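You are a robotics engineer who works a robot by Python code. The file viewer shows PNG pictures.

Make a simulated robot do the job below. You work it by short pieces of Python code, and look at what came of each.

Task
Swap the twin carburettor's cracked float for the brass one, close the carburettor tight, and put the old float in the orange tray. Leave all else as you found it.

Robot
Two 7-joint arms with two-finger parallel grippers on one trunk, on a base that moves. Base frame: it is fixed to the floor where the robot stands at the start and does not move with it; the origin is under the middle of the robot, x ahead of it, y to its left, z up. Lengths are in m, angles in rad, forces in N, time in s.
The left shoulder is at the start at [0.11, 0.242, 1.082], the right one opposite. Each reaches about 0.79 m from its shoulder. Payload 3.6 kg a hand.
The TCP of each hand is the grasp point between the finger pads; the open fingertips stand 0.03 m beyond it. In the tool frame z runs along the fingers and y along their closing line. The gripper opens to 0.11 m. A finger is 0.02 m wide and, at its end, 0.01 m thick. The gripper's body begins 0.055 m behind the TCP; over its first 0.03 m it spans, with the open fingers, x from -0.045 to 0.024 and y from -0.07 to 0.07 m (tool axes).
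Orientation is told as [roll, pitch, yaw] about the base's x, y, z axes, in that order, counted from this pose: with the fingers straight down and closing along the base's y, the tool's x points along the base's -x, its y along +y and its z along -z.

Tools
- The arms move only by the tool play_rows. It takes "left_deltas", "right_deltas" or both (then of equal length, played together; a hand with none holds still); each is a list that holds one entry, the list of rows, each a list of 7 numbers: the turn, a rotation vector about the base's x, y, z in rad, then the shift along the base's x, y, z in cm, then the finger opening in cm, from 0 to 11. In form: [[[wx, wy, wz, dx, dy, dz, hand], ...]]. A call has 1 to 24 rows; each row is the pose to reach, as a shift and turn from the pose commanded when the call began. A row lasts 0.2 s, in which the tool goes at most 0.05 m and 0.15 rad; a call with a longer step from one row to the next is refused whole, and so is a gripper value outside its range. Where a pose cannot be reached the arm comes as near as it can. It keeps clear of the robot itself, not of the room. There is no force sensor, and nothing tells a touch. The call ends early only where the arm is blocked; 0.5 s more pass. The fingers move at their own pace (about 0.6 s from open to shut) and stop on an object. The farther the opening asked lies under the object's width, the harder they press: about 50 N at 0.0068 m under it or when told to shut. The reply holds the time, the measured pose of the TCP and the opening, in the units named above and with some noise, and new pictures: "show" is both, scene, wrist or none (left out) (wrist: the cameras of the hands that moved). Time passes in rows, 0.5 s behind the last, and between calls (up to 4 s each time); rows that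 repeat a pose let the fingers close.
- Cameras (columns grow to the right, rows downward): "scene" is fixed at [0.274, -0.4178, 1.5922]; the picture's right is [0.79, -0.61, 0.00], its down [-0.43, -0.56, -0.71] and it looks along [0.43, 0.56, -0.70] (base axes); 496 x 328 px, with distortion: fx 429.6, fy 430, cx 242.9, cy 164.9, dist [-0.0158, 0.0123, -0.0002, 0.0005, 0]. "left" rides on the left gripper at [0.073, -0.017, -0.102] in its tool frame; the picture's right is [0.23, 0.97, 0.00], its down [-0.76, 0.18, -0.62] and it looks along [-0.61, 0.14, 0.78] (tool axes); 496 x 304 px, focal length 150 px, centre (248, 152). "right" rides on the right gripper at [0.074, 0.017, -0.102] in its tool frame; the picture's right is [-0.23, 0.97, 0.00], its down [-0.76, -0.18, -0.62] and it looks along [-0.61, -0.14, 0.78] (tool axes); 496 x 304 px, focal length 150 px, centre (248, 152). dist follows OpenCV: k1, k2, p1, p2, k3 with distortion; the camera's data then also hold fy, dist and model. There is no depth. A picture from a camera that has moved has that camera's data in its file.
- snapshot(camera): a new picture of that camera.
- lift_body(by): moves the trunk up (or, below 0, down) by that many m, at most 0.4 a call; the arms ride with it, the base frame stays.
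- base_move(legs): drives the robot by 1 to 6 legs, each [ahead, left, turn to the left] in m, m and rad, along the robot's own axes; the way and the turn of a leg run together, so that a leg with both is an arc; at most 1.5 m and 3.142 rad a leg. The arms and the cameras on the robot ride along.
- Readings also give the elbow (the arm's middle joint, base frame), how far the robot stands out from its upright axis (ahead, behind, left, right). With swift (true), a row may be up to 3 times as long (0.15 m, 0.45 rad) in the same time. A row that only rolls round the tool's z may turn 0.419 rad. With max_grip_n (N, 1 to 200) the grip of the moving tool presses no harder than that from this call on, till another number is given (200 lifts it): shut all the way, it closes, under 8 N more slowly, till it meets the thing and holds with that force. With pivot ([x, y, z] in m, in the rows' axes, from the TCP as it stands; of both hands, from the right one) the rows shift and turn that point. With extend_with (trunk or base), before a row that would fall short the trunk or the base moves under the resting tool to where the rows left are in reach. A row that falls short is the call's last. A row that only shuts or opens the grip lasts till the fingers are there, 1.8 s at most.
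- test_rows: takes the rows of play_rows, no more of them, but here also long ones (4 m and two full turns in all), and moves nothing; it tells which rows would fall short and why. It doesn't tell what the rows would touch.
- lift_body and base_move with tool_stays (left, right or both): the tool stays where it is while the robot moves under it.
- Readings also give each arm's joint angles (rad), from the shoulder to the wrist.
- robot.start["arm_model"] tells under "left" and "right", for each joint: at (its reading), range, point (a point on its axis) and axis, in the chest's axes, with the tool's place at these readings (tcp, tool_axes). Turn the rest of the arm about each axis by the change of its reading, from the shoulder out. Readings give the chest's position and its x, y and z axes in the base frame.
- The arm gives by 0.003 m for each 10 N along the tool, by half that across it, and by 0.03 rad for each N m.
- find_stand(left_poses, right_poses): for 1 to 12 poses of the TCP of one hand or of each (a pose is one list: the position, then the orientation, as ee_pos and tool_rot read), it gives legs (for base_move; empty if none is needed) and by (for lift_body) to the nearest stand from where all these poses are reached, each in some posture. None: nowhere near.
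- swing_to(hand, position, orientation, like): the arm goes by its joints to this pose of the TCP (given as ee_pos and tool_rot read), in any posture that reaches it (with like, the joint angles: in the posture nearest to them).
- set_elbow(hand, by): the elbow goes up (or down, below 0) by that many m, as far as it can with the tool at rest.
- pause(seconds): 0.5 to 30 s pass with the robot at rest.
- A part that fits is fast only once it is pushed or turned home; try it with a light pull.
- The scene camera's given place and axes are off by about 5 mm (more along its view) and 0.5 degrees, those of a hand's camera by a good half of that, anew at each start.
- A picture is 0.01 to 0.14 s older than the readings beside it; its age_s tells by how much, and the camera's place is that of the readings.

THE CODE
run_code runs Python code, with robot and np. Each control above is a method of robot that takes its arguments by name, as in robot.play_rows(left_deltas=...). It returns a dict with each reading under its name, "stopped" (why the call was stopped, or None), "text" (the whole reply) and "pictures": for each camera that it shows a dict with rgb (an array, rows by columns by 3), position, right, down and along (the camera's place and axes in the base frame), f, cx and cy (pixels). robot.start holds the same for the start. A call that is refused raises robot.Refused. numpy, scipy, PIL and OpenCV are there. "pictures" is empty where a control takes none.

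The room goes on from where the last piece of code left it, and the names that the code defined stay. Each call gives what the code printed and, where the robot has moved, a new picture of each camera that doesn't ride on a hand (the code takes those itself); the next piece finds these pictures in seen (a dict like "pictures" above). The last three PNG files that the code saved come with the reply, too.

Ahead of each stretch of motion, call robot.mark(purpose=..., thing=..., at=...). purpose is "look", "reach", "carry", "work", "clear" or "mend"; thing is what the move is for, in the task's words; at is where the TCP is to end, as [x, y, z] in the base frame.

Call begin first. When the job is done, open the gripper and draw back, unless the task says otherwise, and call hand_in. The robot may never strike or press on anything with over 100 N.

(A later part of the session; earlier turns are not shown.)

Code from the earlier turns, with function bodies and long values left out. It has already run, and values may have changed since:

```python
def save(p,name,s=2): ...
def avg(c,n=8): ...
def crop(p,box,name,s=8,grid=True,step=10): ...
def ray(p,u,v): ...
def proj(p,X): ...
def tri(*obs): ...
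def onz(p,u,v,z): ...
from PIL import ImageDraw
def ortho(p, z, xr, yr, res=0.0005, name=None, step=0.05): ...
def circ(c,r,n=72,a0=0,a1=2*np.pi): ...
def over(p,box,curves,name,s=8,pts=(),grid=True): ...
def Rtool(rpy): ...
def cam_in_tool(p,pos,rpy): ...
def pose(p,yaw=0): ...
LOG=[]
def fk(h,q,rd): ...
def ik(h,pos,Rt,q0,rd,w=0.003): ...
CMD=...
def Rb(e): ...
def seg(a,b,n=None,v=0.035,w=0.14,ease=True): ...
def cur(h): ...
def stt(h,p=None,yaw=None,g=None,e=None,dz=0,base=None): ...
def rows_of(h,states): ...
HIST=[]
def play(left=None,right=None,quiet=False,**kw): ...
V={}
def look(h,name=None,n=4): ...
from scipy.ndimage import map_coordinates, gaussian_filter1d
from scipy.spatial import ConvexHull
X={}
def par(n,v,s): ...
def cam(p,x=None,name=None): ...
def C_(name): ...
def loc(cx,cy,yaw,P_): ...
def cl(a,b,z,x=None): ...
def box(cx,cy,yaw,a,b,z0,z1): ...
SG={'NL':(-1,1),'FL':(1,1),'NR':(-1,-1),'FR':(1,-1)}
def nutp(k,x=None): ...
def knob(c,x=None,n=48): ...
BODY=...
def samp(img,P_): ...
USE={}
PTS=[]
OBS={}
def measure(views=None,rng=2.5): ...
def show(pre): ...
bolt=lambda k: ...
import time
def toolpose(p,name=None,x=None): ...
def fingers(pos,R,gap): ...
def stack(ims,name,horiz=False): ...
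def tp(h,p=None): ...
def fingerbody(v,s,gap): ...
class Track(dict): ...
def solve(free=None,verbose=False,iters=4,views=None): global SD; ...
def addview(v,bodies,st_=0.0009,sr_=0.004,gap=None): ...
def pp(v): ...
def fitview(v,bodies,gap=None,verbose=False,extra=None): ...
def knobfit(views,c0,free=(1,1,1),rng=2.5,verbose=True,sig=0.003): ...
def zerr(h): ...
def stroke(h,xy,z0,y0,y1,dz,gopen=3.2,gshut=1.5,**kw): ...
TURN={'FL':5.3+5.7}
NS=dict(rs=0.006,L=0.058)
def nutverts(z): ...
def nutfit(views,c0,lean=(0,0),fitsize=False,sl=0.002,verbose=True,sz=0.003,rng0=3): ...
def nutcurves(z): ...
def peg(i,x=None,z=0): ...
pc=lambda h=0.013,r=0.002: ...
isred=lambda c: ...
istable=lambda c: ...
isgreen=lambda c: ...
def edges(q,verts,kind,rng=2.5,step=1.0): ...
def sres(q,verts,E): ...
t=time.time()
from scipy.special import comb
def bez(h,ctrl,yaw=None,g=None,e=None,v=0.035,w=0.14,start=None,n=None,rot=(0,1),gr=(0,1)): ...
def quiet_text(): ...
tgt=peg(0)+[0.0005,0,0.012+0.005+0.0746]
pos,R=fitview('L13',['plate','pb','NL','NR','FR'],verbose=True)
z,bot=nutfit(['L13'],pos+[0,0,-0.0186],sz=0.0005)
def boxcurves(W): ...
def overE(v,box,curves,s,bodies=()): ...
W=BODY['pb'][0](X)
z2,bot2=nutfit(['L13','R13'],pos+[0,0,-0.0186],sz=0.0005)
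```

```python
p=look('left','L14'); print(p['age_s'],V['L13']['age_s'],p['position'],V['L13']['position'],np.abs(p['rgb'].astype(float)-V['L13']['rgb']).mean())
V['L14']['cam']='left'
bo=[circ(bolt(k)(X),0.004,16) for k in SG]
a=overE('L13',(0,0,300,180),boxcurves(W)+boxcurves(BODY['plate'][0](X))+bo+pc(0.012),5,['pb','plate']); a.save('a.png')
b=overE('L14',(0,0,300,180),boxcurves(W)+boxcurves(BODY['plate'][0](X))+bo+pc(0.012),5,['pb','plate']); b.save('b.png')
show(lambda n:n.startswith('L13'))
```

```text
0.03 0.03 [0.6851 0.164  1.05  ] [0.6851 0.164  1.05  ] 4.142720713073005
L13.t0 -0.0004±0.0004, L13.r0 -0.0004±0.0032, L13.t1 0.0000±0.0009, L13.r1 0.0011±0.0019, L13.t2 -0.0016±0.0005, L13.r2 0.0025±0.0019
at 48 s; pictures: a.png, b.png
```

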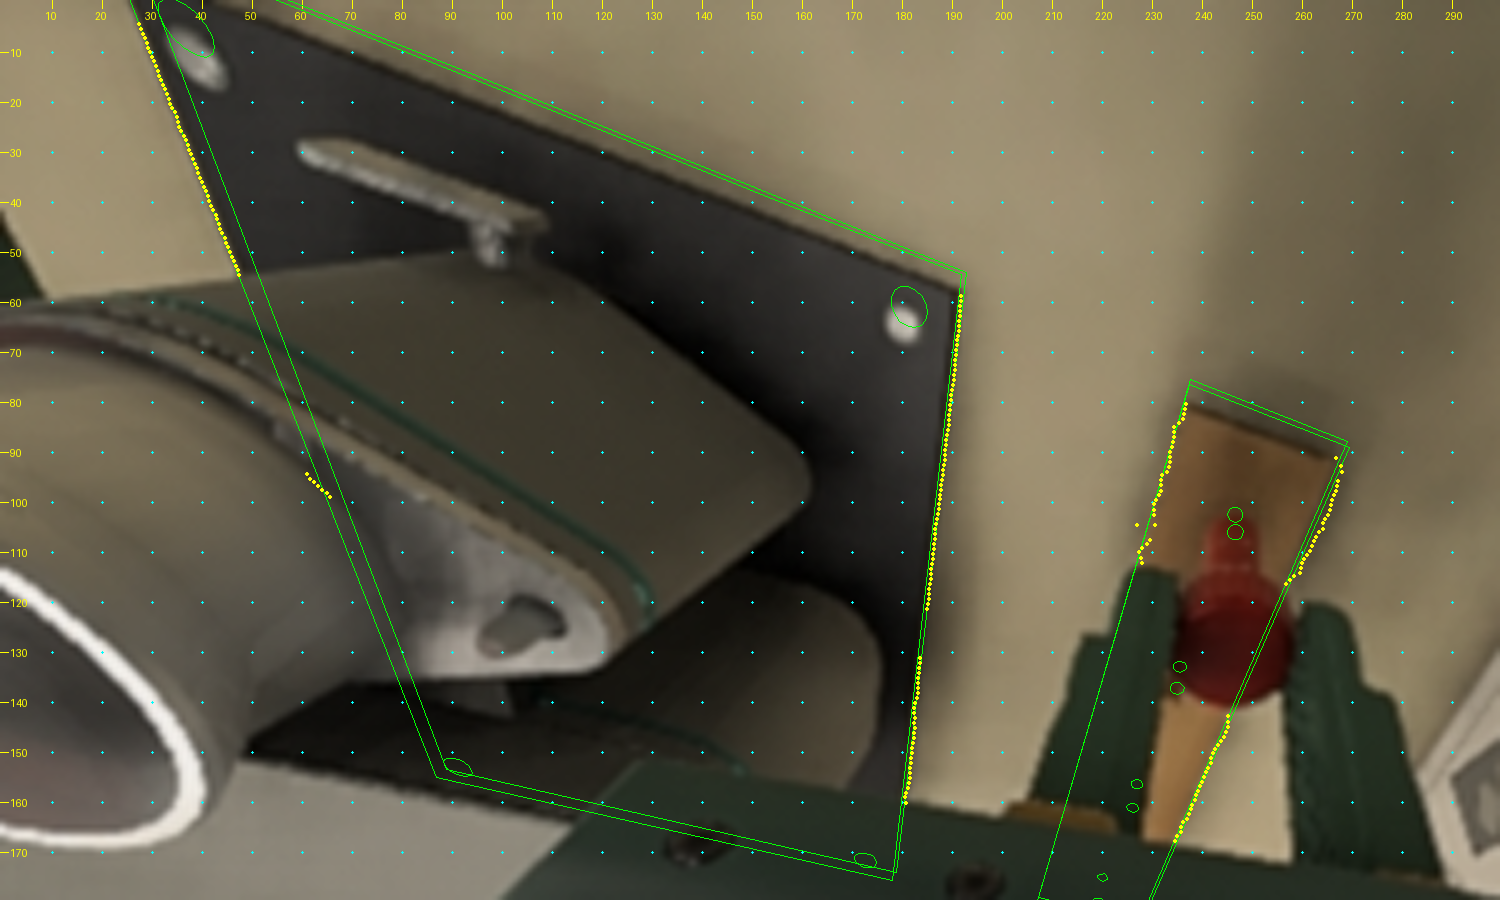

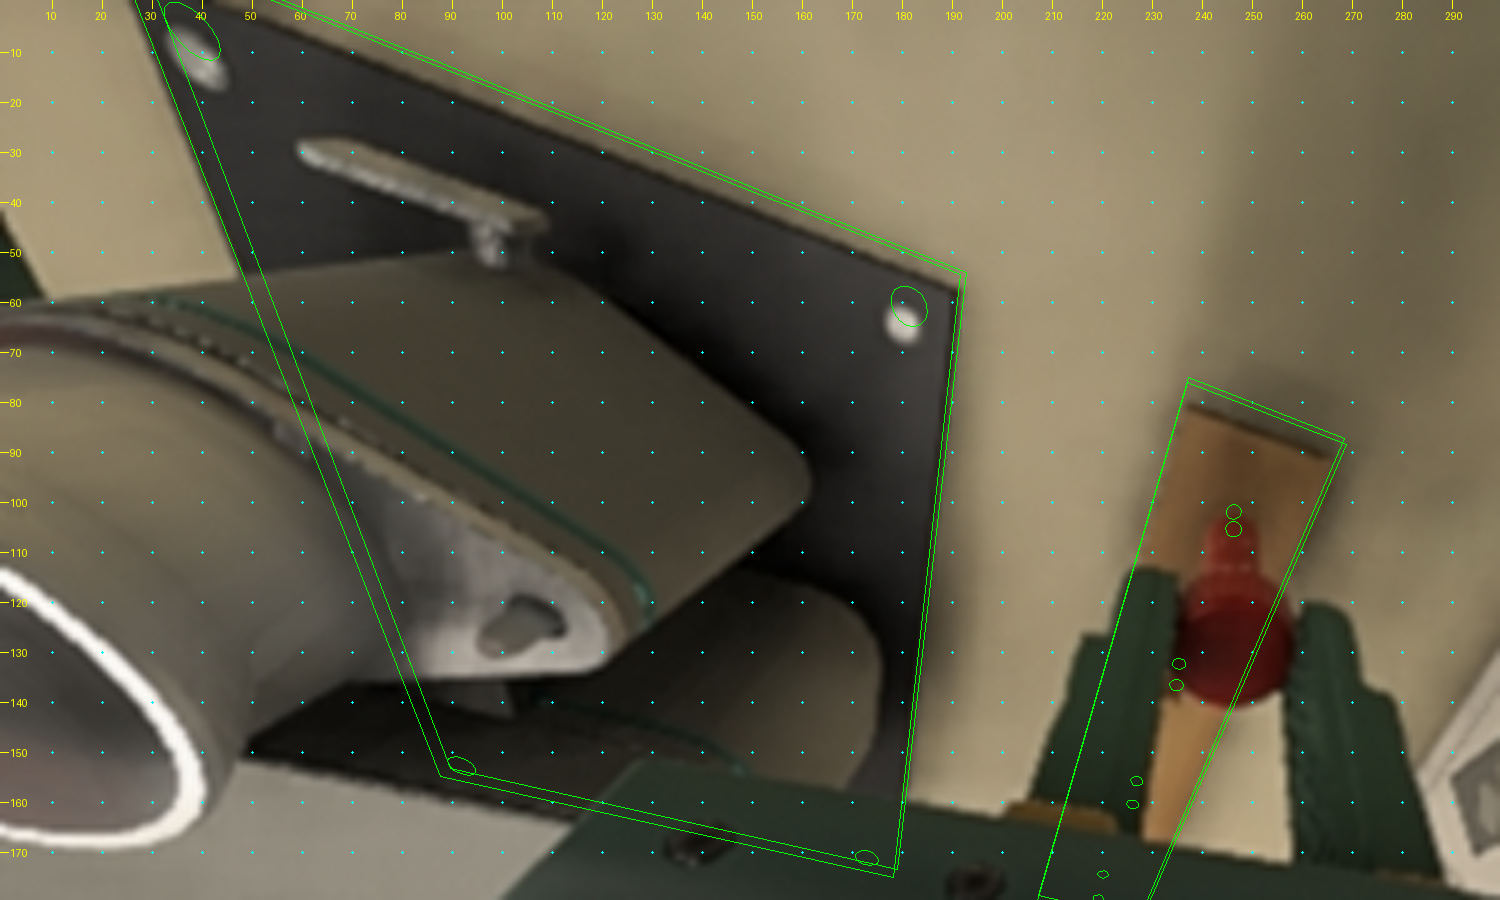

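```python
def fitview(v,bodies,gap=None,verbose=False,extra=None,st_=0.002,sr_=0.005):
    addview(v,bodies,st_,sr_,gap=gap)
    for it,rg in enumerate([6,4,2,1.5]):
        measure([v],rng=rg); solve(lambda n:n.startswith(v+'.') or (extra is not None and extra(n)),verbose=verbose and it==3,views=[v],iters=3)
    if V[v]['cam']!='scene': return pp(v)
USE.pop('L13'); [OBS.pop(k) for k in list(OBS) if k[0]=='L13']
PTS.append(('L14',bolt('FL'),180,64.2,0.5)); PTS.append(('L14',bolt('NL'),39,11.3,0.7))
pos,R=fitview('L14',['plate','pb'],verbose=True); show(lambda n:n.startswith('L14'))
z,bot=nutfit(['L14'],pos+[0,0,-0.0186],sz=0.0005); print('peg-bot',((peg(0)-bot)*1000).round(1))
z2,bot2=nutfit(['L14','R13'],pos+[0,0,-0.0186],sz=0.0005)
b=overE('L14',(0,0,300,180),boxcurves(W)+boxcurves(BODY['plate'][0](X))+bo+pc(0.012)+nutcurves(z),5,['pb','plate']); b.save('b.png')
print(LOG[-1]['left_joint angles'],fk('left',LOG[-1]['left_joint angles'],LOG[-1])[0])
```

```text
L14 plate 308 -0.04/0.13 | L14 pb 114 -0.22/0.44 | 
L14 true tcp [0.7078 0.0952 0.9461] vs cmd mm [-0.4  4.8 -0.3] vs given mm [ 0.   3.6 -1.9] rot [-0.0016 -0.0001  0.0011]
L14.t0 0.0003±0.0006, L14.r0 0.0018±0.0038, L14.t1 0.0034±0.0007, L14.r1 0.0024±0.0026, L14.t2 -0.0017±0.0006, L14.r2 0.0004±0.0013
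nut ['L14'] top [0.7079 0.0934 0.9274] bottom [0.7072 0.0942 0.8714] lean mm [-0.7  0.8] rs,L [0.0061 0.056 ] [61, 39]
peg-bot [  0.6  -3.8 -16.6]
nut ['L14', 'R13'] top [0.7076 0.094  0.9282] bottom [0.7072 0.0943 0.8722] lean mm [-0.4  0.3] rs,L [0.0061 0.056 ] [59, 39, 8, 30]
[1.866, 0.37, -1.452, 1.431, 2.311, -2.108, 0.288] [0.70623478 0.09300176 0.94710982]
at 48 s; pictures: b.png
```

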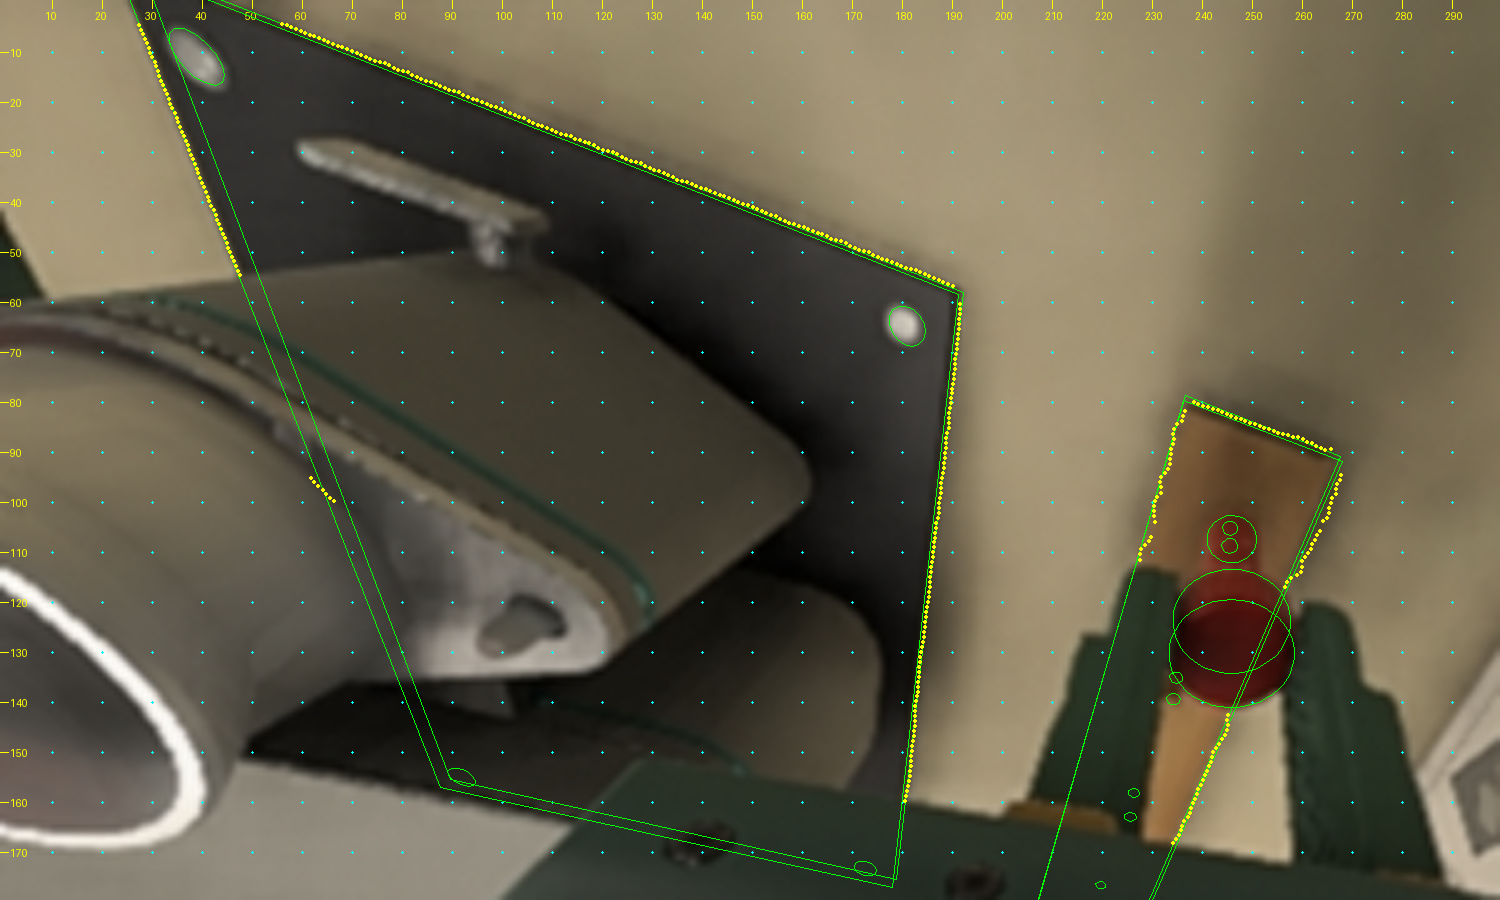

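```python
cnt=[14]
def obs(h,bodies,verbose=False,n=3,**kw):
    cnt[0]+=1; nm=h[0].upper()+str(cnt[0]); look(h,nm,n); r=fitview(nm,bodies,verbose=verbose,**kw); return (nm,)+(r if r else (None,None))
play(left=seg(cur('left'),stt('left',CMD['left']['p']+[0.001,-0.0039,-0.002]),n=2))
v,pos,R=obs('left',['plate','pb'],True); vr,_,_=obs('right',['plate','pb','hb','NL','NR'])
z,bot=nutfit([v],pos+[0,0,-0.0186],sz=0.0005); print('peg-bot',((peg(0)-bot)*1000).round(1))
z2,bot2=nutfit([v,vr],pos+[0,0,-0.0186],sz=0.0005)
stack([overE(v,(215,70,280,175),boxcurves(W)+pc(0.012)+nutcurves(z),9,['pb']),overE(vr,(338,115,368,145),boxcurves(W)+pc(0.012)+nutcurves(z),28,['pb'])],'a.png',True);
```

```text
t48.5 left cmd [0.7092 0.0865 0.9444] yaw -1.500 err mm [-1.9  1.8 -0.2] rot [ 0.001 -0.001  0.004] gap 0.0229 q7 0.291
TEXT: ["left joints allow a turn about the tool's z of: [3.665, -3.316]"]
L15 plate 276 -0.08/0.19 | L15 pb 112 -0.16/0.41 | 
L15 true tcp [0.7081 0.0908 0.9442] vs cmd mm [-1.1  4.3 -0.3] vs given mm [-0.4  3.5 -1.8] rot [-0.0005  0.0005  0.0064]
R16 true tcp [ 0.5071 -0.1688  1.1464] vs cmd mm [-0.2  1.2  0.2] vs given mm [1.7 0.7 0.3] rot [-0.0019 -0.0004  0.0019]
nut ['L15'] top [0.708  0.0893 0.9255] bottom [0.7074 0.0898 0.8695] lean mm [-0.6  0.5] rs,L [0.0061 0.056 ] [58, 38]
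peg-bot [  0.4   0.6 -14.6]
nut ['L15', 'R16'] top [0.708  0.0893 0.9255] bottom [0.7076 0.0897 0.8695] lean mm [-0.4  0.3] rs,L [0.0061 0.056 ] [58, 38, 30]
at 49 s; pictures: scene, a.png
```

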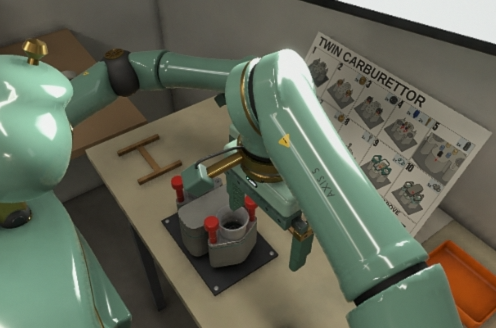

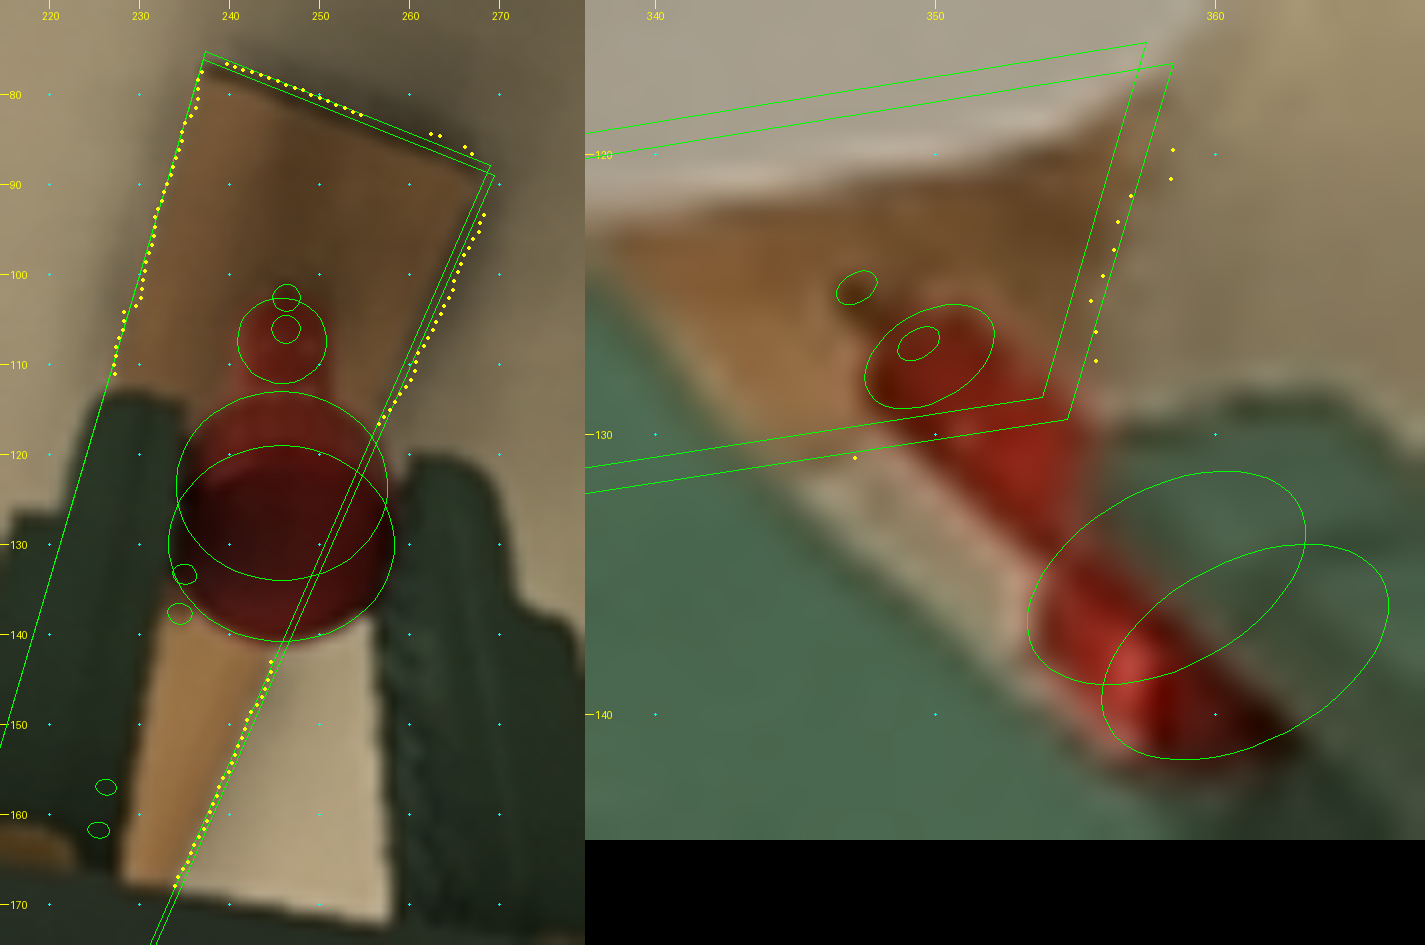

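```python
def play(left=None,right=None,quiet=False,**kw):
    S={h:s for h,s in(('left',left),('right',right)) if s}
    n=max(len(s) for s in S.values())
    S={h:list(s)+[s[-1]]*(n-len(s)) for h,s in S.items()}
    for i in range(0,n,24):
        args={h+'_deltas':[rows_of(h,s[i:i+24])] for h,s in S.items()}
        r=robot.play_rows(**args,show='none',**kw); LOG.append(r)
        for h,s in S.items():
            p,e,g=s[i:i+24][-1]; CMD[h]=dict(p=p.copy(),e=e.copy(),g=g)
            dp=(np.array(r[h+'_ee_pos'])-p)*1000; dr=(Rb(r[h+'_tool_rot'])*Rb(e).inv()).as_rotvec()
            HIST.append((h,p.copy(),e.copy(),g,dp,dr,r[h+'_finger_gap']))
            if not quiet: print('t%.1f'%r['clock'],h,'cmd',p.round(4),'yaw %.3f'%e[2],'err mm',dp.round(1),'rot',dr.round(3),'gap',r[h+'_finger_gap'],'q7',r[h+'_joint angles'][6])
        if r['stopped']: print('STOPPED',r['stopped']); print(r['text']); raise RuntimeError('stopped')
        extra=[l for l in r['text'].split('\n') if not any(l.startswith(k) for k in('clock','left_','right_','trunk travel','robot x','stands out','chest ','left joints allow','right joints allow'))]
        if extra: print('TEXT:',extra)
    return r
def mv(h,d,n=2,**kw):
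    return play(**{h:seg(cur(h),stt(h,CMD[h]['p']+np.array(d)),n=n)},**kw)
e0=zerr('left')
a=stt('left',CMD['left']['p']+[0.0007,0.0004,-0.001]); b=stt('left',dz=-0.007,base=a)
play(left=[a]+seg(a,b,n=2)); e1=zerr('left'); print(e0.round(1),e1.round(1))
if e1[2]-e0[2]<1.8:
    mv('left',[0,0,-0.0066]); print(zerr('left').round(1))
v,pos,R=obs('left',['plate','pb'],True); vr,_,_=obs('right',['plate','pb','hb','NL','NR'])
z,bot=nutfit([v,vr],pos+[0,0,-0.0186],sz=0.001); print('peg-bot',((peg(0)-bot)*1000).round(1))
stack([overE(v,(215,70,280,175),boxcurves(W)+pc(0.012)+nutcurves(z),9,['pb']),overE(vr,(338,115,368,145),boxcurves(W)+pc(0.012)+nutcurves(z),28,['pb'])],'a.png',True);
```

```text
t49.5 left cmd [0.7099 0.0869 0.9364] yaw -1.500 err mm [-0.4 -0.1 -0.4] rot [0.001 0.004 0.004] gap 0.0229 q7 0.283
[-0.8  0.8  1.5] [-2.4  0.2  1.1]
t50.1 left cmd [0.7099 0.0869 0.9298] yaw -1.500 err mm [-2.6  0.5  0.8] rot [0.003 0.    0.002] gap 0.0229 q7 0.279
[-2.5  1.9  1. ]
L17 plate 277 -0.08/0.16 | L17 pb 98 -0.27/0.45 | 
L17 true tcp [0.7081 0.0912 0.9301] vs cmd mm [-1.9  4.2  0.3] vs given mm [ 0.6  2.3 -0.7] rot [-0.0003  0.0035  0.0056]
R18 true tcp [ 0.5067 -0.1689  1.1465] vs cmd mm [-0.6  1.1  0.3] vs given mm [1.6 0.7 0.5] rot [-0.0019 -0.0009  0.0017]
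nut ['L17', 'R18'] top [0.7079 0.0898 0.9124] bottom [0.7072 0.0904 0.8564] lean mm [-0.7  0.5] rs,L [0.0061 0.056 ] [73, 39, 27]
peg-bot [ 0.6  0.1 -1.6]
at 50 s; pictures: scene, a.png
```

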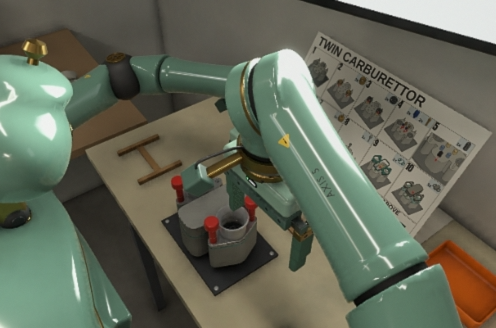

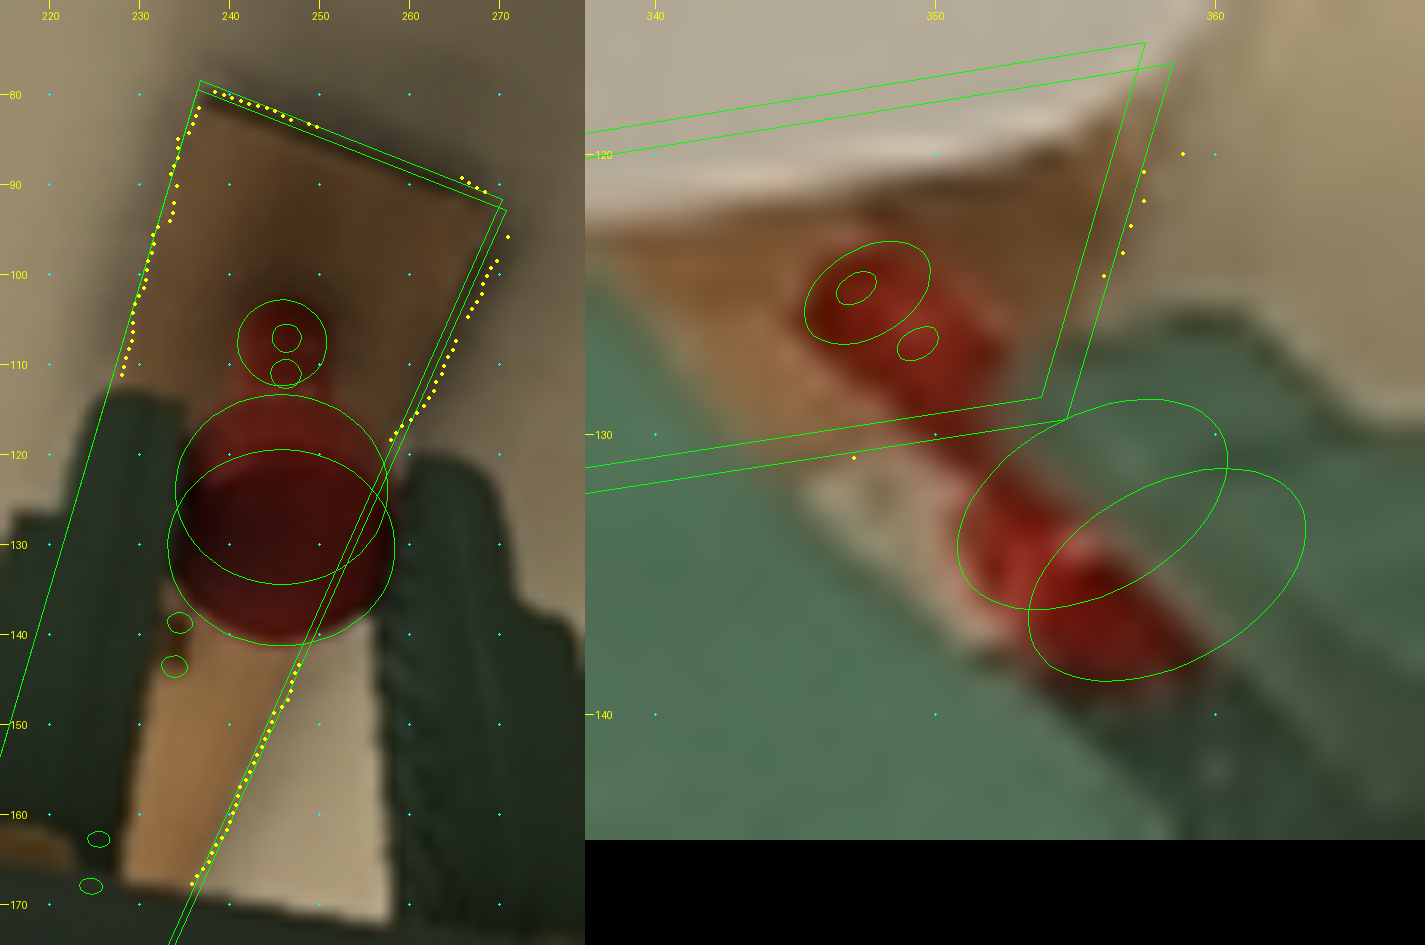

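```python
PEGCMD={0:(CMD['left']['p'].copy(),CMD['left']['e'].copy())}
robot.mark(purpose='clear',thing='far left red nut',at=[0.71,0.087,0.96])
a=stt('left',dz=-0.0007); b=stt('left',g=3.6,base=a)
play(left=[a,b],quiet=True)
robot.mark(purpose='reach',thing='near left red nut',at=[0.515,0.082,1.019])
T=nutp('NL')+[0.0005,0,0.036]
rows=bez('left',[[0.71,0.087,1.0],[0.71,0.087,1.08],[0.60,0.085,1.06],[T[0],T[1],1.07],T],yaw=-4.7,w=0.35,rot=(0.1,1))
print(np.array([r[0] for r in rows]).round(3))
play(left=rows,swift=True); print([l for l in LOG[-1]['text'].split('\n') if 'allow' in l])
v,pos,R=obs('left',['plate','pb','NL','NR','FR'],True); vr,_,_=obs('right',['plate','pb','hb','NL','NR'])
print('nut - tcp',((nutp('NL')-pos)*1000).round(1))
save(V[v],'a.png',2); crop(V[vr],(280,20,440,150),'b.png',6);
```

```text
[[0.71  0.087 0.944]
 [0.709 0.087 0.96 ]
 [0.707 0.087 0.978]
 [0.703 0.087 0.998]
 [0.692 0.087 1.019]
 [0.674 0.086 1.037]
 [0.651 0.086 1.05 ]
 [0.625 0.085 1.057]
 [0.6   0.085 1.06 ]
 [0.576 0.084 1.061]
 [0.555 0.083 1.059]
 [0.538 0.083 1.056]
 [0.523 0.082 1.05 ]
 [0.516 0.082 1.038]]
t54.1 left cmd [0.5157 0.0822 1.0377] yaw -4.700 err mm [-2.2  1.2  0.5] rot [-0.     0.001 -0.002] gap 0.0362 q7 -2.168
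["left joints allow a turn about the tool's z of: [0.873, -6.109]"]
L19 plate 49 0.03/0.13 | L19 pb 136 -0.15/0.16 | L19 NL 73 -0.30/0.30 | 
L19 true tcp [0.514  0.0815 1.0387] vs cmd mm [-1.7 -0.6  1. ] vs given mm [ 1.  -0.6  0.9] rot [ 0.0027  0.0018 -0.0019]
R20 true tcp [ 0.5064 -0.169   1.1465] vs cmd mm [-0.9  1.   0.3] vs given mm [1.4 0.6 0.5] rot [-0.0014 -0.0015  0.0023]
nut - tcp [  1.2   0.6 -37. ]
at 54 s; pictures: scene, a.png, b.png
```

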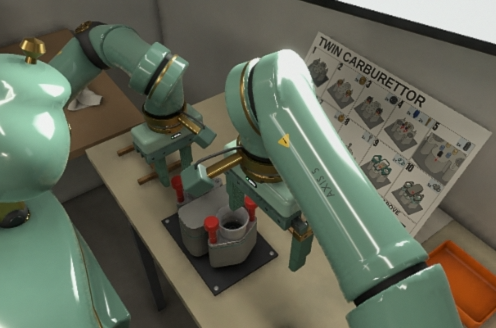

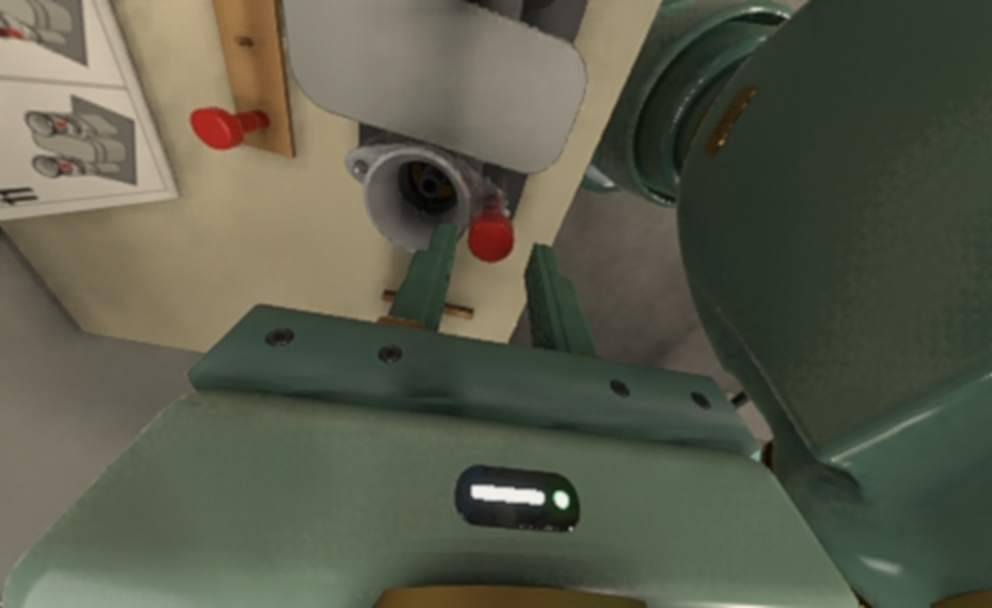

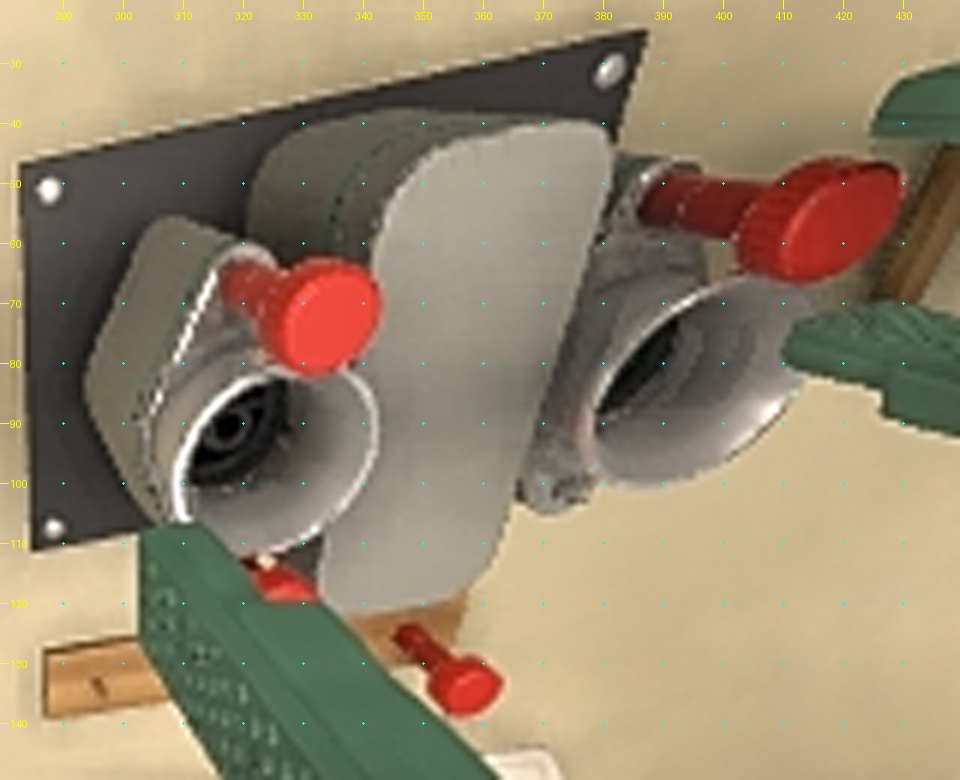

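```python
def es(a,b,w=0.41):
    n=int(np.ceil(abs(b[1][2]-a[1][2])/w))+1
    ww=np.r_[0.5,np.ones(n-2),0.5] if n>2 else np.ones(n); s=np.cumsum(ww)/ww.sum()
    return [(a[0]+(b[0]-a[0])*x,a[1]+(b[1]-a[1])*x,b[2]) for x in s]
def unscrew(h,key,xy,z0,y0,y1,watch=None):
    robot.mark(purpose='work',thing=key+' red nut: unscrew',at=[xy[0],xy[1],z0+0.008])
    tot=0
    for i in range(7):
        pull=i>=3; dz=0.0009+(0.0045 if pull else 0)
        if i==0:
            b=stt(h,[xy[0],xy[1],z0],yaw=y0,g=3.2); c=stt(h,g=1.5,base=b); d=stt(h,yaw=y1,dz=dz,base=c)
            play(**{h:seg(cur(h),b)+[c]+es(c,d)}); e=zerr(h); print('cam err',e.round(1))
        else: e=stroke(h,xy,z0+0.0009*i,y0,y1,dz)
        tot+=y1-y0
        if watch: watch()
        ez=(e[2]+HIST[-1][4][2])/2
        if pull and ez>-1.0: break
    print('turned',tot); return tot
def watchNL():
    vr,_,_=obs('right',['plate','pb','hb','NR']); knobfit([vr],nutp('NL')+[0,0,.003],(0,0,1),rng=4)
xy=CMD['left']['p'][:2]+[0.0006,0.0005]
TURN['NL']=unscrew('left','near left',xy,1.0177,-5.05,0.55,watchNL); print(LOG[-1]['left_joint angles'])
```

```text
t59.1 left cmd [0.5163 0.0827 1.0186] yaw 0.550 err mm [-2.5 -1.4  0.3] rot [-0.001  0.     0.006] gap 0.0235 q7 2.421
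cam err [-2.2 -1.5  0.1]
R21 true tcp [ 0.5069 -0.1697  1.1463] vs cmd mm [-0.4  0.3  0.1] vs given mm [-0.3  0.2 -0.2] rot [-0.0003 -0.0007  0.0022]
knob ['R21'] [0.5152 0.0822 1.0022] d mm [ 0.    0.   -2.44] [39]
t67.6 left cmd [0.5163 0.0827 1.0195] yaw 0.550 err mm [-0.7 -0.4 -0.7] rot [ 0.001 -0.002  0.004] gap 0.0235 q7 2.391
cam err [-2.4 -0.3  0.1]
R22 true tcp [ 0.5062 -0.1699  1.1469] vs cmd mm [-1.1  0.1  0.7] vs given mm [ 0.2  2.2 -0.1] rot [-0.0003 -0.0013  0.0021]
knob ['R22'] [0.5152 0.0822 1.0033] d mm [ 0.    0.   -1.37] [41]
t75.3 left cmd [0.5163 0.0827 1.0204] yaw 0.550 err mm [-1.4 -0.8 -1.7] rot [ 0.001 -0.001 -0.004] gap 0.023 q7 2.377
cam err [-1.6 -0.6  0.3]
R23 true tcp [ 0.5068 -0.1694  1.1466] vs cmd mm [-0.5  0.6  0.4] vs given mm [ 1.1  2.4 -1. ] rot [-0.0004 -0.0011  0.002 ]
knob ['R23'] [0.5152 0.0822 1.0042] d mm [ 0.    0.   -0.46] [41]
t83.1 left cmd [0.5163 0.0827 1.0258] yaw 0.550 err mm [-1.1  0.2 -5.4] rot [-0.004 -0.     0.005] gap 0.0235 q7 2.405
cam err [-2.2 -0.9 -4. ]
R24 true tcp [ 0.5072 -0.1696  1.1465] vs cmd mm [-0.1  0.4  0.3] vs given mm [ 1.2  2.3 -1. ] rot [-0.0001 -0.0005  0.0023]
knob ['R24'] [0.5152 0.0822 1.0053] d mm [0.   0.   0.62] [43]
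t91.8 left cmd [0.5163 0.0827 1.0267] yaw 0.550 err mm [-2.5 -0.7  1. ] rot [0.001 0.003 0.001] gap 0.0235 q7 2.386
cam err [-2.   0.9  1.3]
R25 true tcp [ 0.5068 -0.1694  1.1465] vs cmd mm [-0.5  0.6  0.3] vs given mm [ 1.3  2.3 -1.1] rot [-0.0005 -0.0009  0.0021]
knob ['R25'] [0.5152 0.0822 1.0123] d mm [0.   0.   7.57] [44]
turned 28.0
[2.656, 0.454, -1.967, 2.122, 2.67, -1.485, 2.386]
at 92 s; pictures: scene
```

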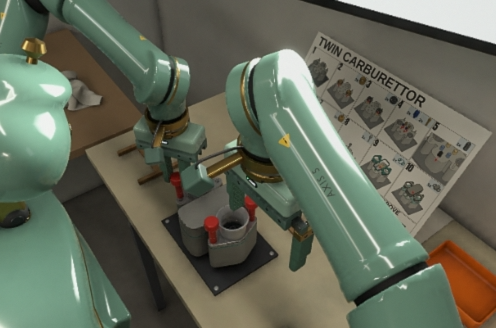

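```python
robot.mark(purpose='carry',thing='near left red nut to its peg',at=[0.7054,0.0405,0.93])
c0=CMD['left']['p'].copy()
up=seg(cur('left'),stt('left',dz=0.02),n=2,ease=False)
tgt=peg(1)+[0.0015,-0.0035,0.012+0.0045+0.0746]
rows=up+bez('left',[[c0[0],c0[1],1.12],[0.58,0.07,1.10],[tgt[0]+0.01,tgt[1],1.13],[tgt[0],tgt[1],1.02],tgt],yaw=-1.5,w=0.3,start=up[-1],v=0.04)
print(np.array([r[0] for r in rows]).round(3))
```

```text
[[0.516 0.083 1.037]
 [0.516 0.083 1.047]
 [0.519 0.082 1.068]
 [0.534 0.079 1.087]
 [0.56  0.073 1.098]
 [0.593 0.066 1.101]
 [0.629 0.057 1.095]
 [0.664 0.049 1.079]
 [0.689 0.042 1.052]
 [0.702 0.039 1.021]
 [0.706 0.037 0.992]
 [0.707 0.037 0.968]
 [0.707 0.037 0.946]]
at 92 s; pictures: none, as the robot has not moved
```

```python
play(left=rows,swift=True)
def pegcheck(h,i,dzn=-0.0186,other=True,box1=(215,70,280,175)):
    v,pos,R=obs(h,['plate','pb'],True)
    z,bot=nutfit([v],pos+[0,0,dzn],sz=0.0007); d=peg(i)-bot; print('peg-bot',(d*1000).round(1))
    ims=[overE(v,box1,boxcurves(BODY['pb'][0](X))+pc(0.012)+nutcurves(z),9,['pb'])]
    if other:
        vr=other if isinstance(other,str) else 'scene'
        vr,_,_=obs(vr,['plate','pb','hb'] if vr!='scene' else [])
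        u,w=proj(C_(vr),peg(i,z=0.02)).astype(int)
        if 20<u<476 and 20<w<284:
            ims.append(overE(vr,(u-20,w-20,u+20,w+20),boxcurves(BODY['pb'][0](X))+pc(0.012)+nutcurves(z),22,['pb']))
    stack(ims,'a.png',True); return d,v,z
d,v,z=pegcheck('left',1,other='right'); save(V[v],'b.png',2)
```

```text
t94.8 left cmd [0.7069 0.037  0.9459] yaw -1.500 err mm [-3.2 -0.6  0.1] rot [0.005 0.004 0.005] gap 0.0235 q7 0.4
L26 plate 151 -0.07/0.12 | L26 pb 167 -0.06/0.43 | 
L26 true tcp [0.7044 0.0391 0.9447] vs cmd mm [-2.6  2.1 -1.2] vs given mm [ 0.7  3.  -1.7] rot [-0.0033  0.0018  0.0048]
nut ['L26'] top [0.7049 0.0371 0.926 ] bottom [0.7037 0.0366 0.87  ] lean mm [-1.2 -0.4] rs,L [0.0061 0.056 ] [51, 38]
peg-bot [  1.7   3.8 -15.2]
R27 true tcp [ 0.5069 -0.1696  1.1464] vs cmd mm [-0.4  0.4  0.2] vs given mm [ 1.2  1.9 -1.1] rot [ 0.0005 -0.0009  0.0023]
at 95 s; pictures: scene, a.png, b.png
```

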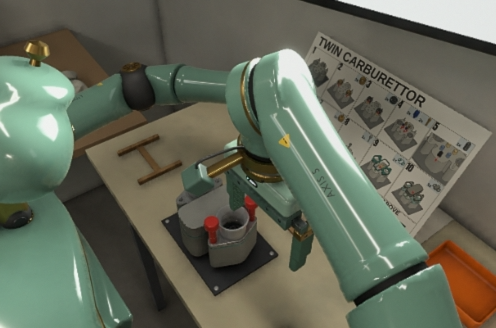

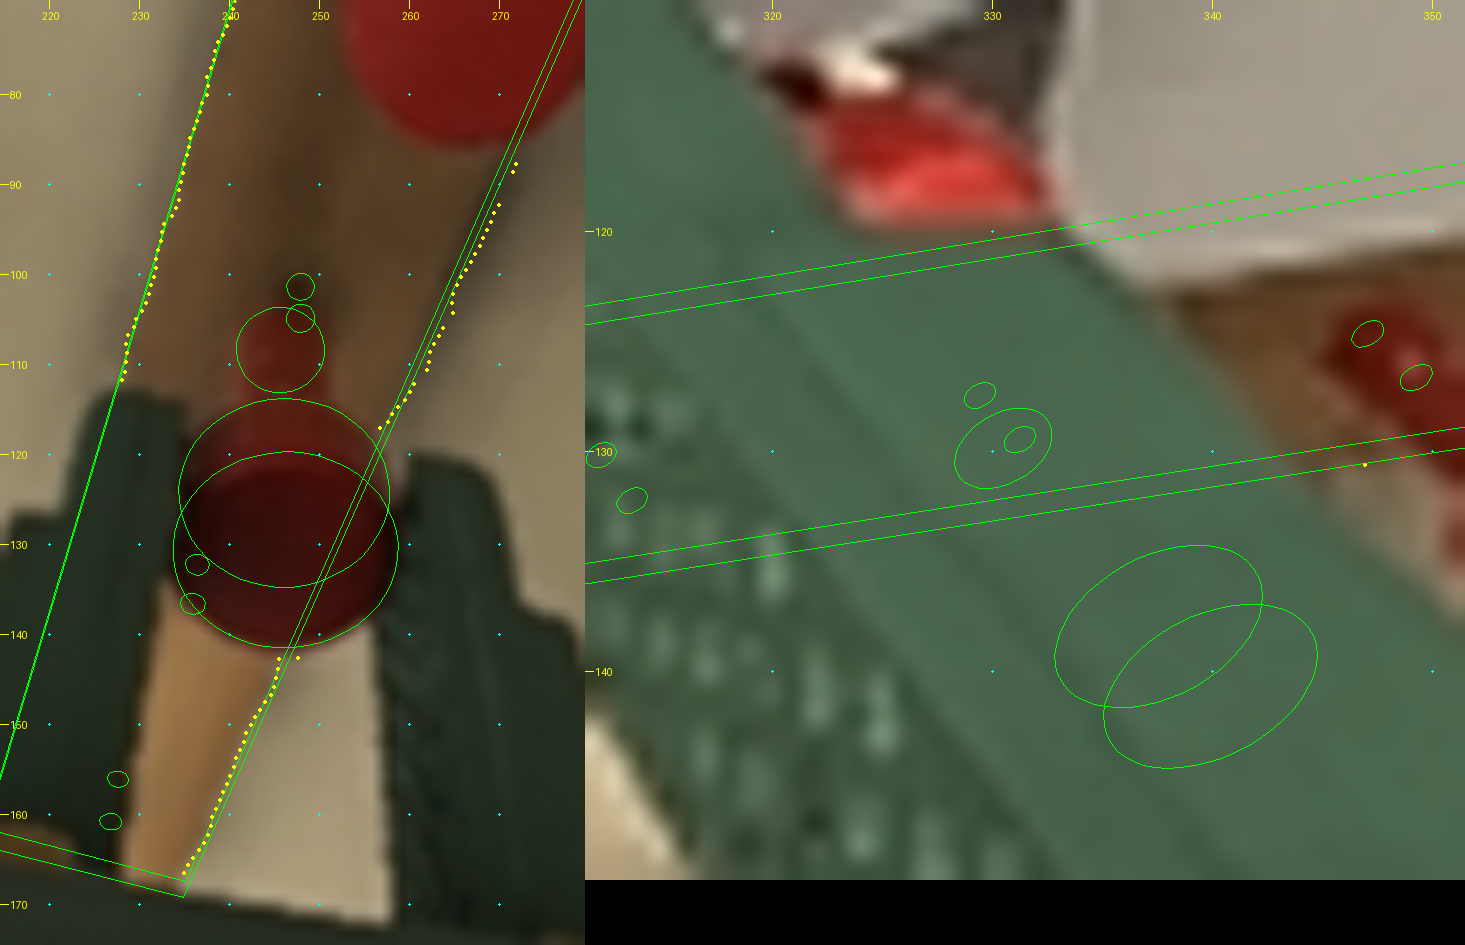

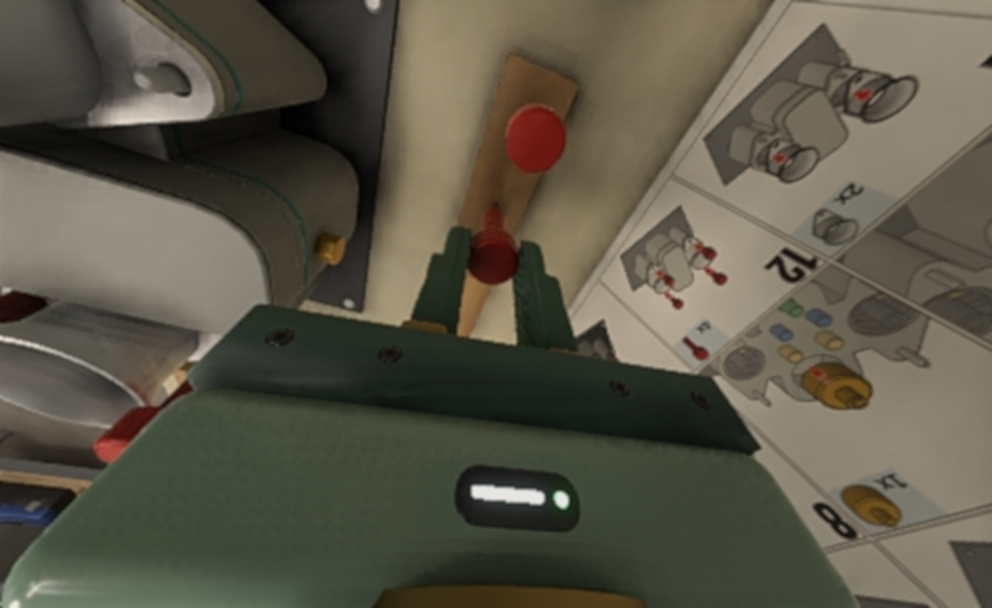

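```python
mv('left',[0.0019,0.0035,-0.0008])
d,v,z=pegcheck('left',1,dzn=-0.018,other=False)
overE(v,(150,0,300,180),boxcurves(BODY['pb'][0](X))+boxcurves(BODY['plate'][0](X))+pc(0.012)+nutcurves(z)+bo,7,['pb','plate']).save('a.png')
```

```text
t95.6 left cmd [0.7088 0.0405 0.9451] yaw -1.500 err mm [-1.3  0.5  0.5] rot [ 0.003  0.003 -0.003] gap 0.0235 q7 0.384
L28 plate 156 -0.10/0.15 | L28 pb 169 -0.18/0.38 | 
L28 true tcp [0.7072 0.0437 0.9448] vs cmd mm [-1.6  3.2 -0.3] vs given mm [-0.7  3.8 -2.5] rot [-0.0035  0.0047 -0.0006]
nut ['L28'] top [0.7074 0.0417 0.9265] bottom [0.7063 0.0413 0.8705] lean mm [-1.  -0.3] rs,L [0.0061 0.056 ] [58, 38]
peg-bot [ -0.9  -0.8 -15.7]
at 96 s; pictures: scene, a.png
```

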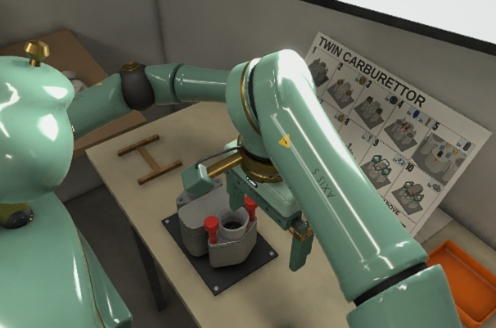

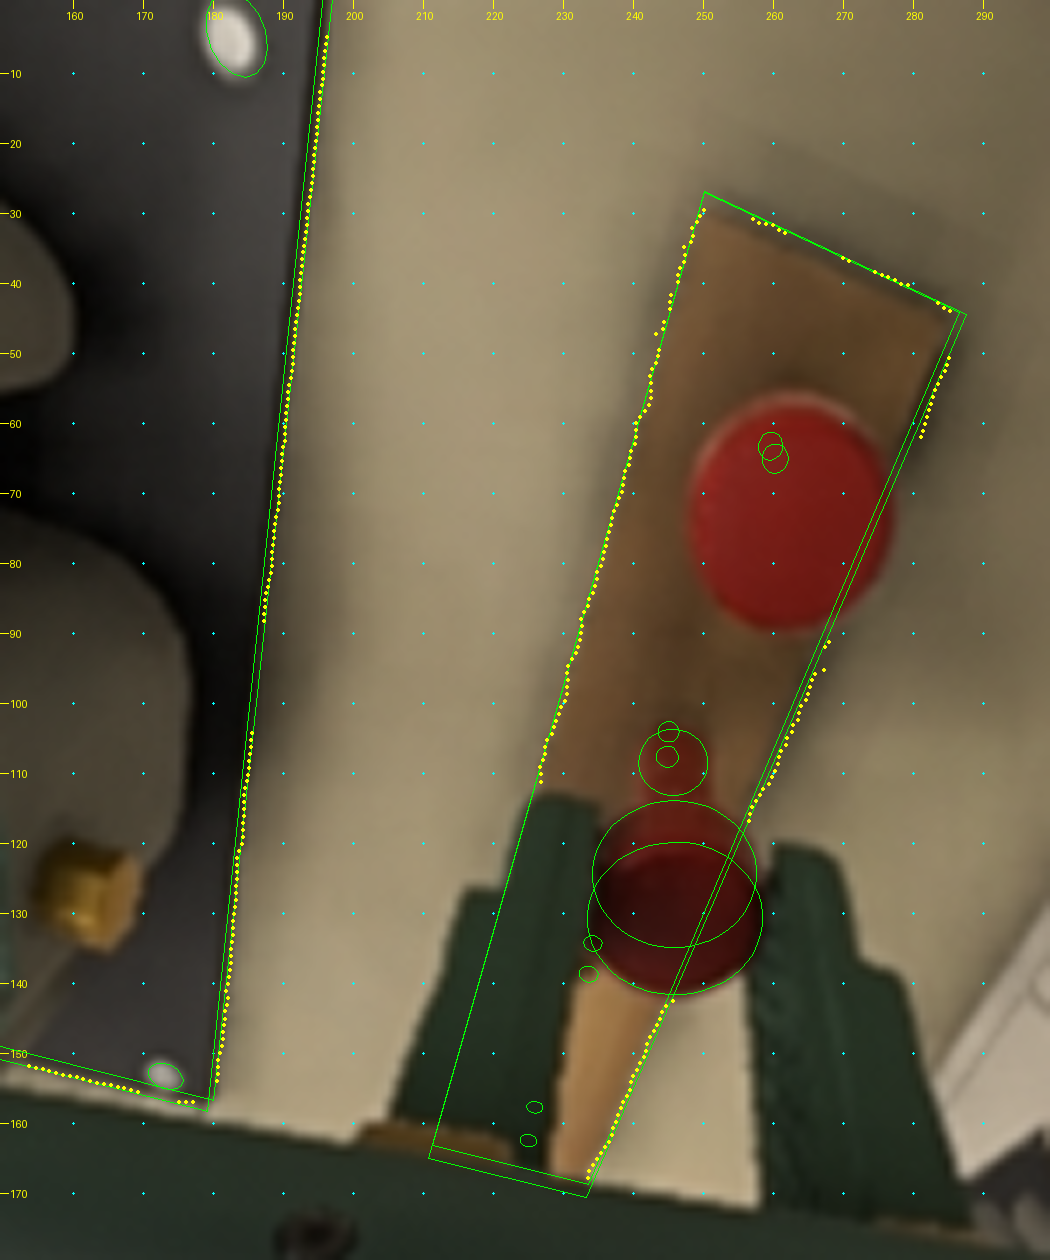

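```python
def ez(h): return (zerr(h)[2]+HIST[-1][4][2])/2
def setdown(h,dxy,first,rest,lim=2.0):
    e0=ez(h)
    a=stt(h,CMD[h]['p']+[dxy[0],dxy[1],-0.001]); b=stt(h,dz=-(first-0.001),base=a)
    play(**{h:[a]+seg(a,b,n=2)}); e1=ez(h); print('ez',round(e0,1),round(e1,1))
    if e1-e0>lim: print('HELD UP'); return False
    mv(h,[0,0,-rest]); print('ez',round(ez(h),1)); return True
ok=setdown('left',(-0.0005,-0.0006),0.0085,0.0072)
d,v,z=pegcheck('left',1,dzn=-0.018,other=False)
```

```text
t96.5 left cmd [0.7083 0.0399 0.9366] yaw -1.500 err mm [-0.3  1.5  4.8] rot [ 0.004 -0.004 -0.002] gap 0.0235 q7 0.377
ez 1.4 5.0
HELD UP
L29 plate 133 -0.01/0.09 | L29 pb 163 -0.09/0.23 | 
L29 true tcp [0.7068 0.0428 0.9399] vs cmd mm [-1.6  2.9  3.3] vs given mm [-0.8  1.7 -1.9] rot [-0.0004 -0.0045 -0.0039]
nut ['L29'] top [0.7075 0.0408 0.9216] bottom [0.7067 0.0406 0.8656] lean mm [-0.8 -0.2] rs,L [0.0061 0.056 ] [53, 37]
peg-bot [ -1.2  -0.1 -10.8]
at 96 s; pictures: scene, a.png
```

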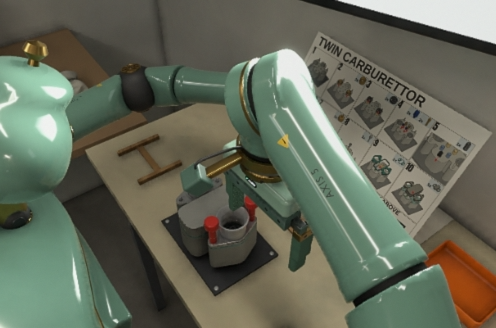

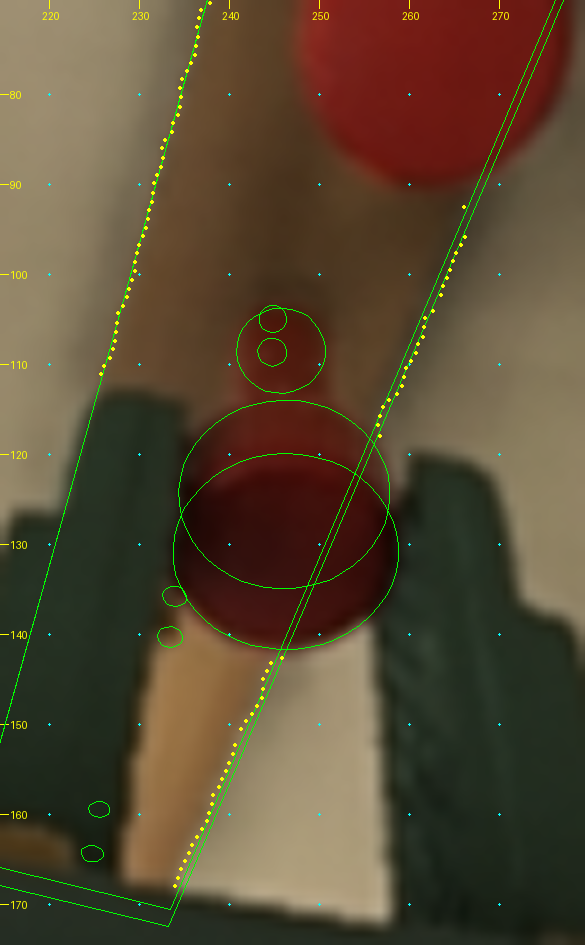

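```python
a=stt('left',dz=0.002); b=stt('left',a[0]+[-0.0017,0,0]); 
play(left=[a,b,b]); print(ez('left'))
d,v,z=pegcheck('left',1,dzn=-0.018,other=False)
```

```text
t97.1 left cmd [0.7066 0.0399 0.9386] yaw -1.500 err mm [1.4 1.4 2.8] rot [ 0.004 -0.003 -0.002] gap 0.0235 q7 0.38
2.9884579199083716
L30 plate 137 -0.02/0.09 | L30 pb 170 -0.16/0.34 | 
L30 true tcp [0.7068 0.0427 0.9401] vs cmd mm [0.2 2.9 1.5] vs given mm [-0.8  1.7 -1.7] rot [ 0.0003 -0.0032 -0.0032]
nut ['L30'] top [0.7073 0.0409 0.922 ] bottom [0.7067 0.0407 0.866 ] lean mm [-0.5 -0.2] rs,L [0.0061 0.056 ] [52, 38]
peg-bot [ -1.3  -0.2 -11.1]
at 97 s; pictures: scene, a.png
```

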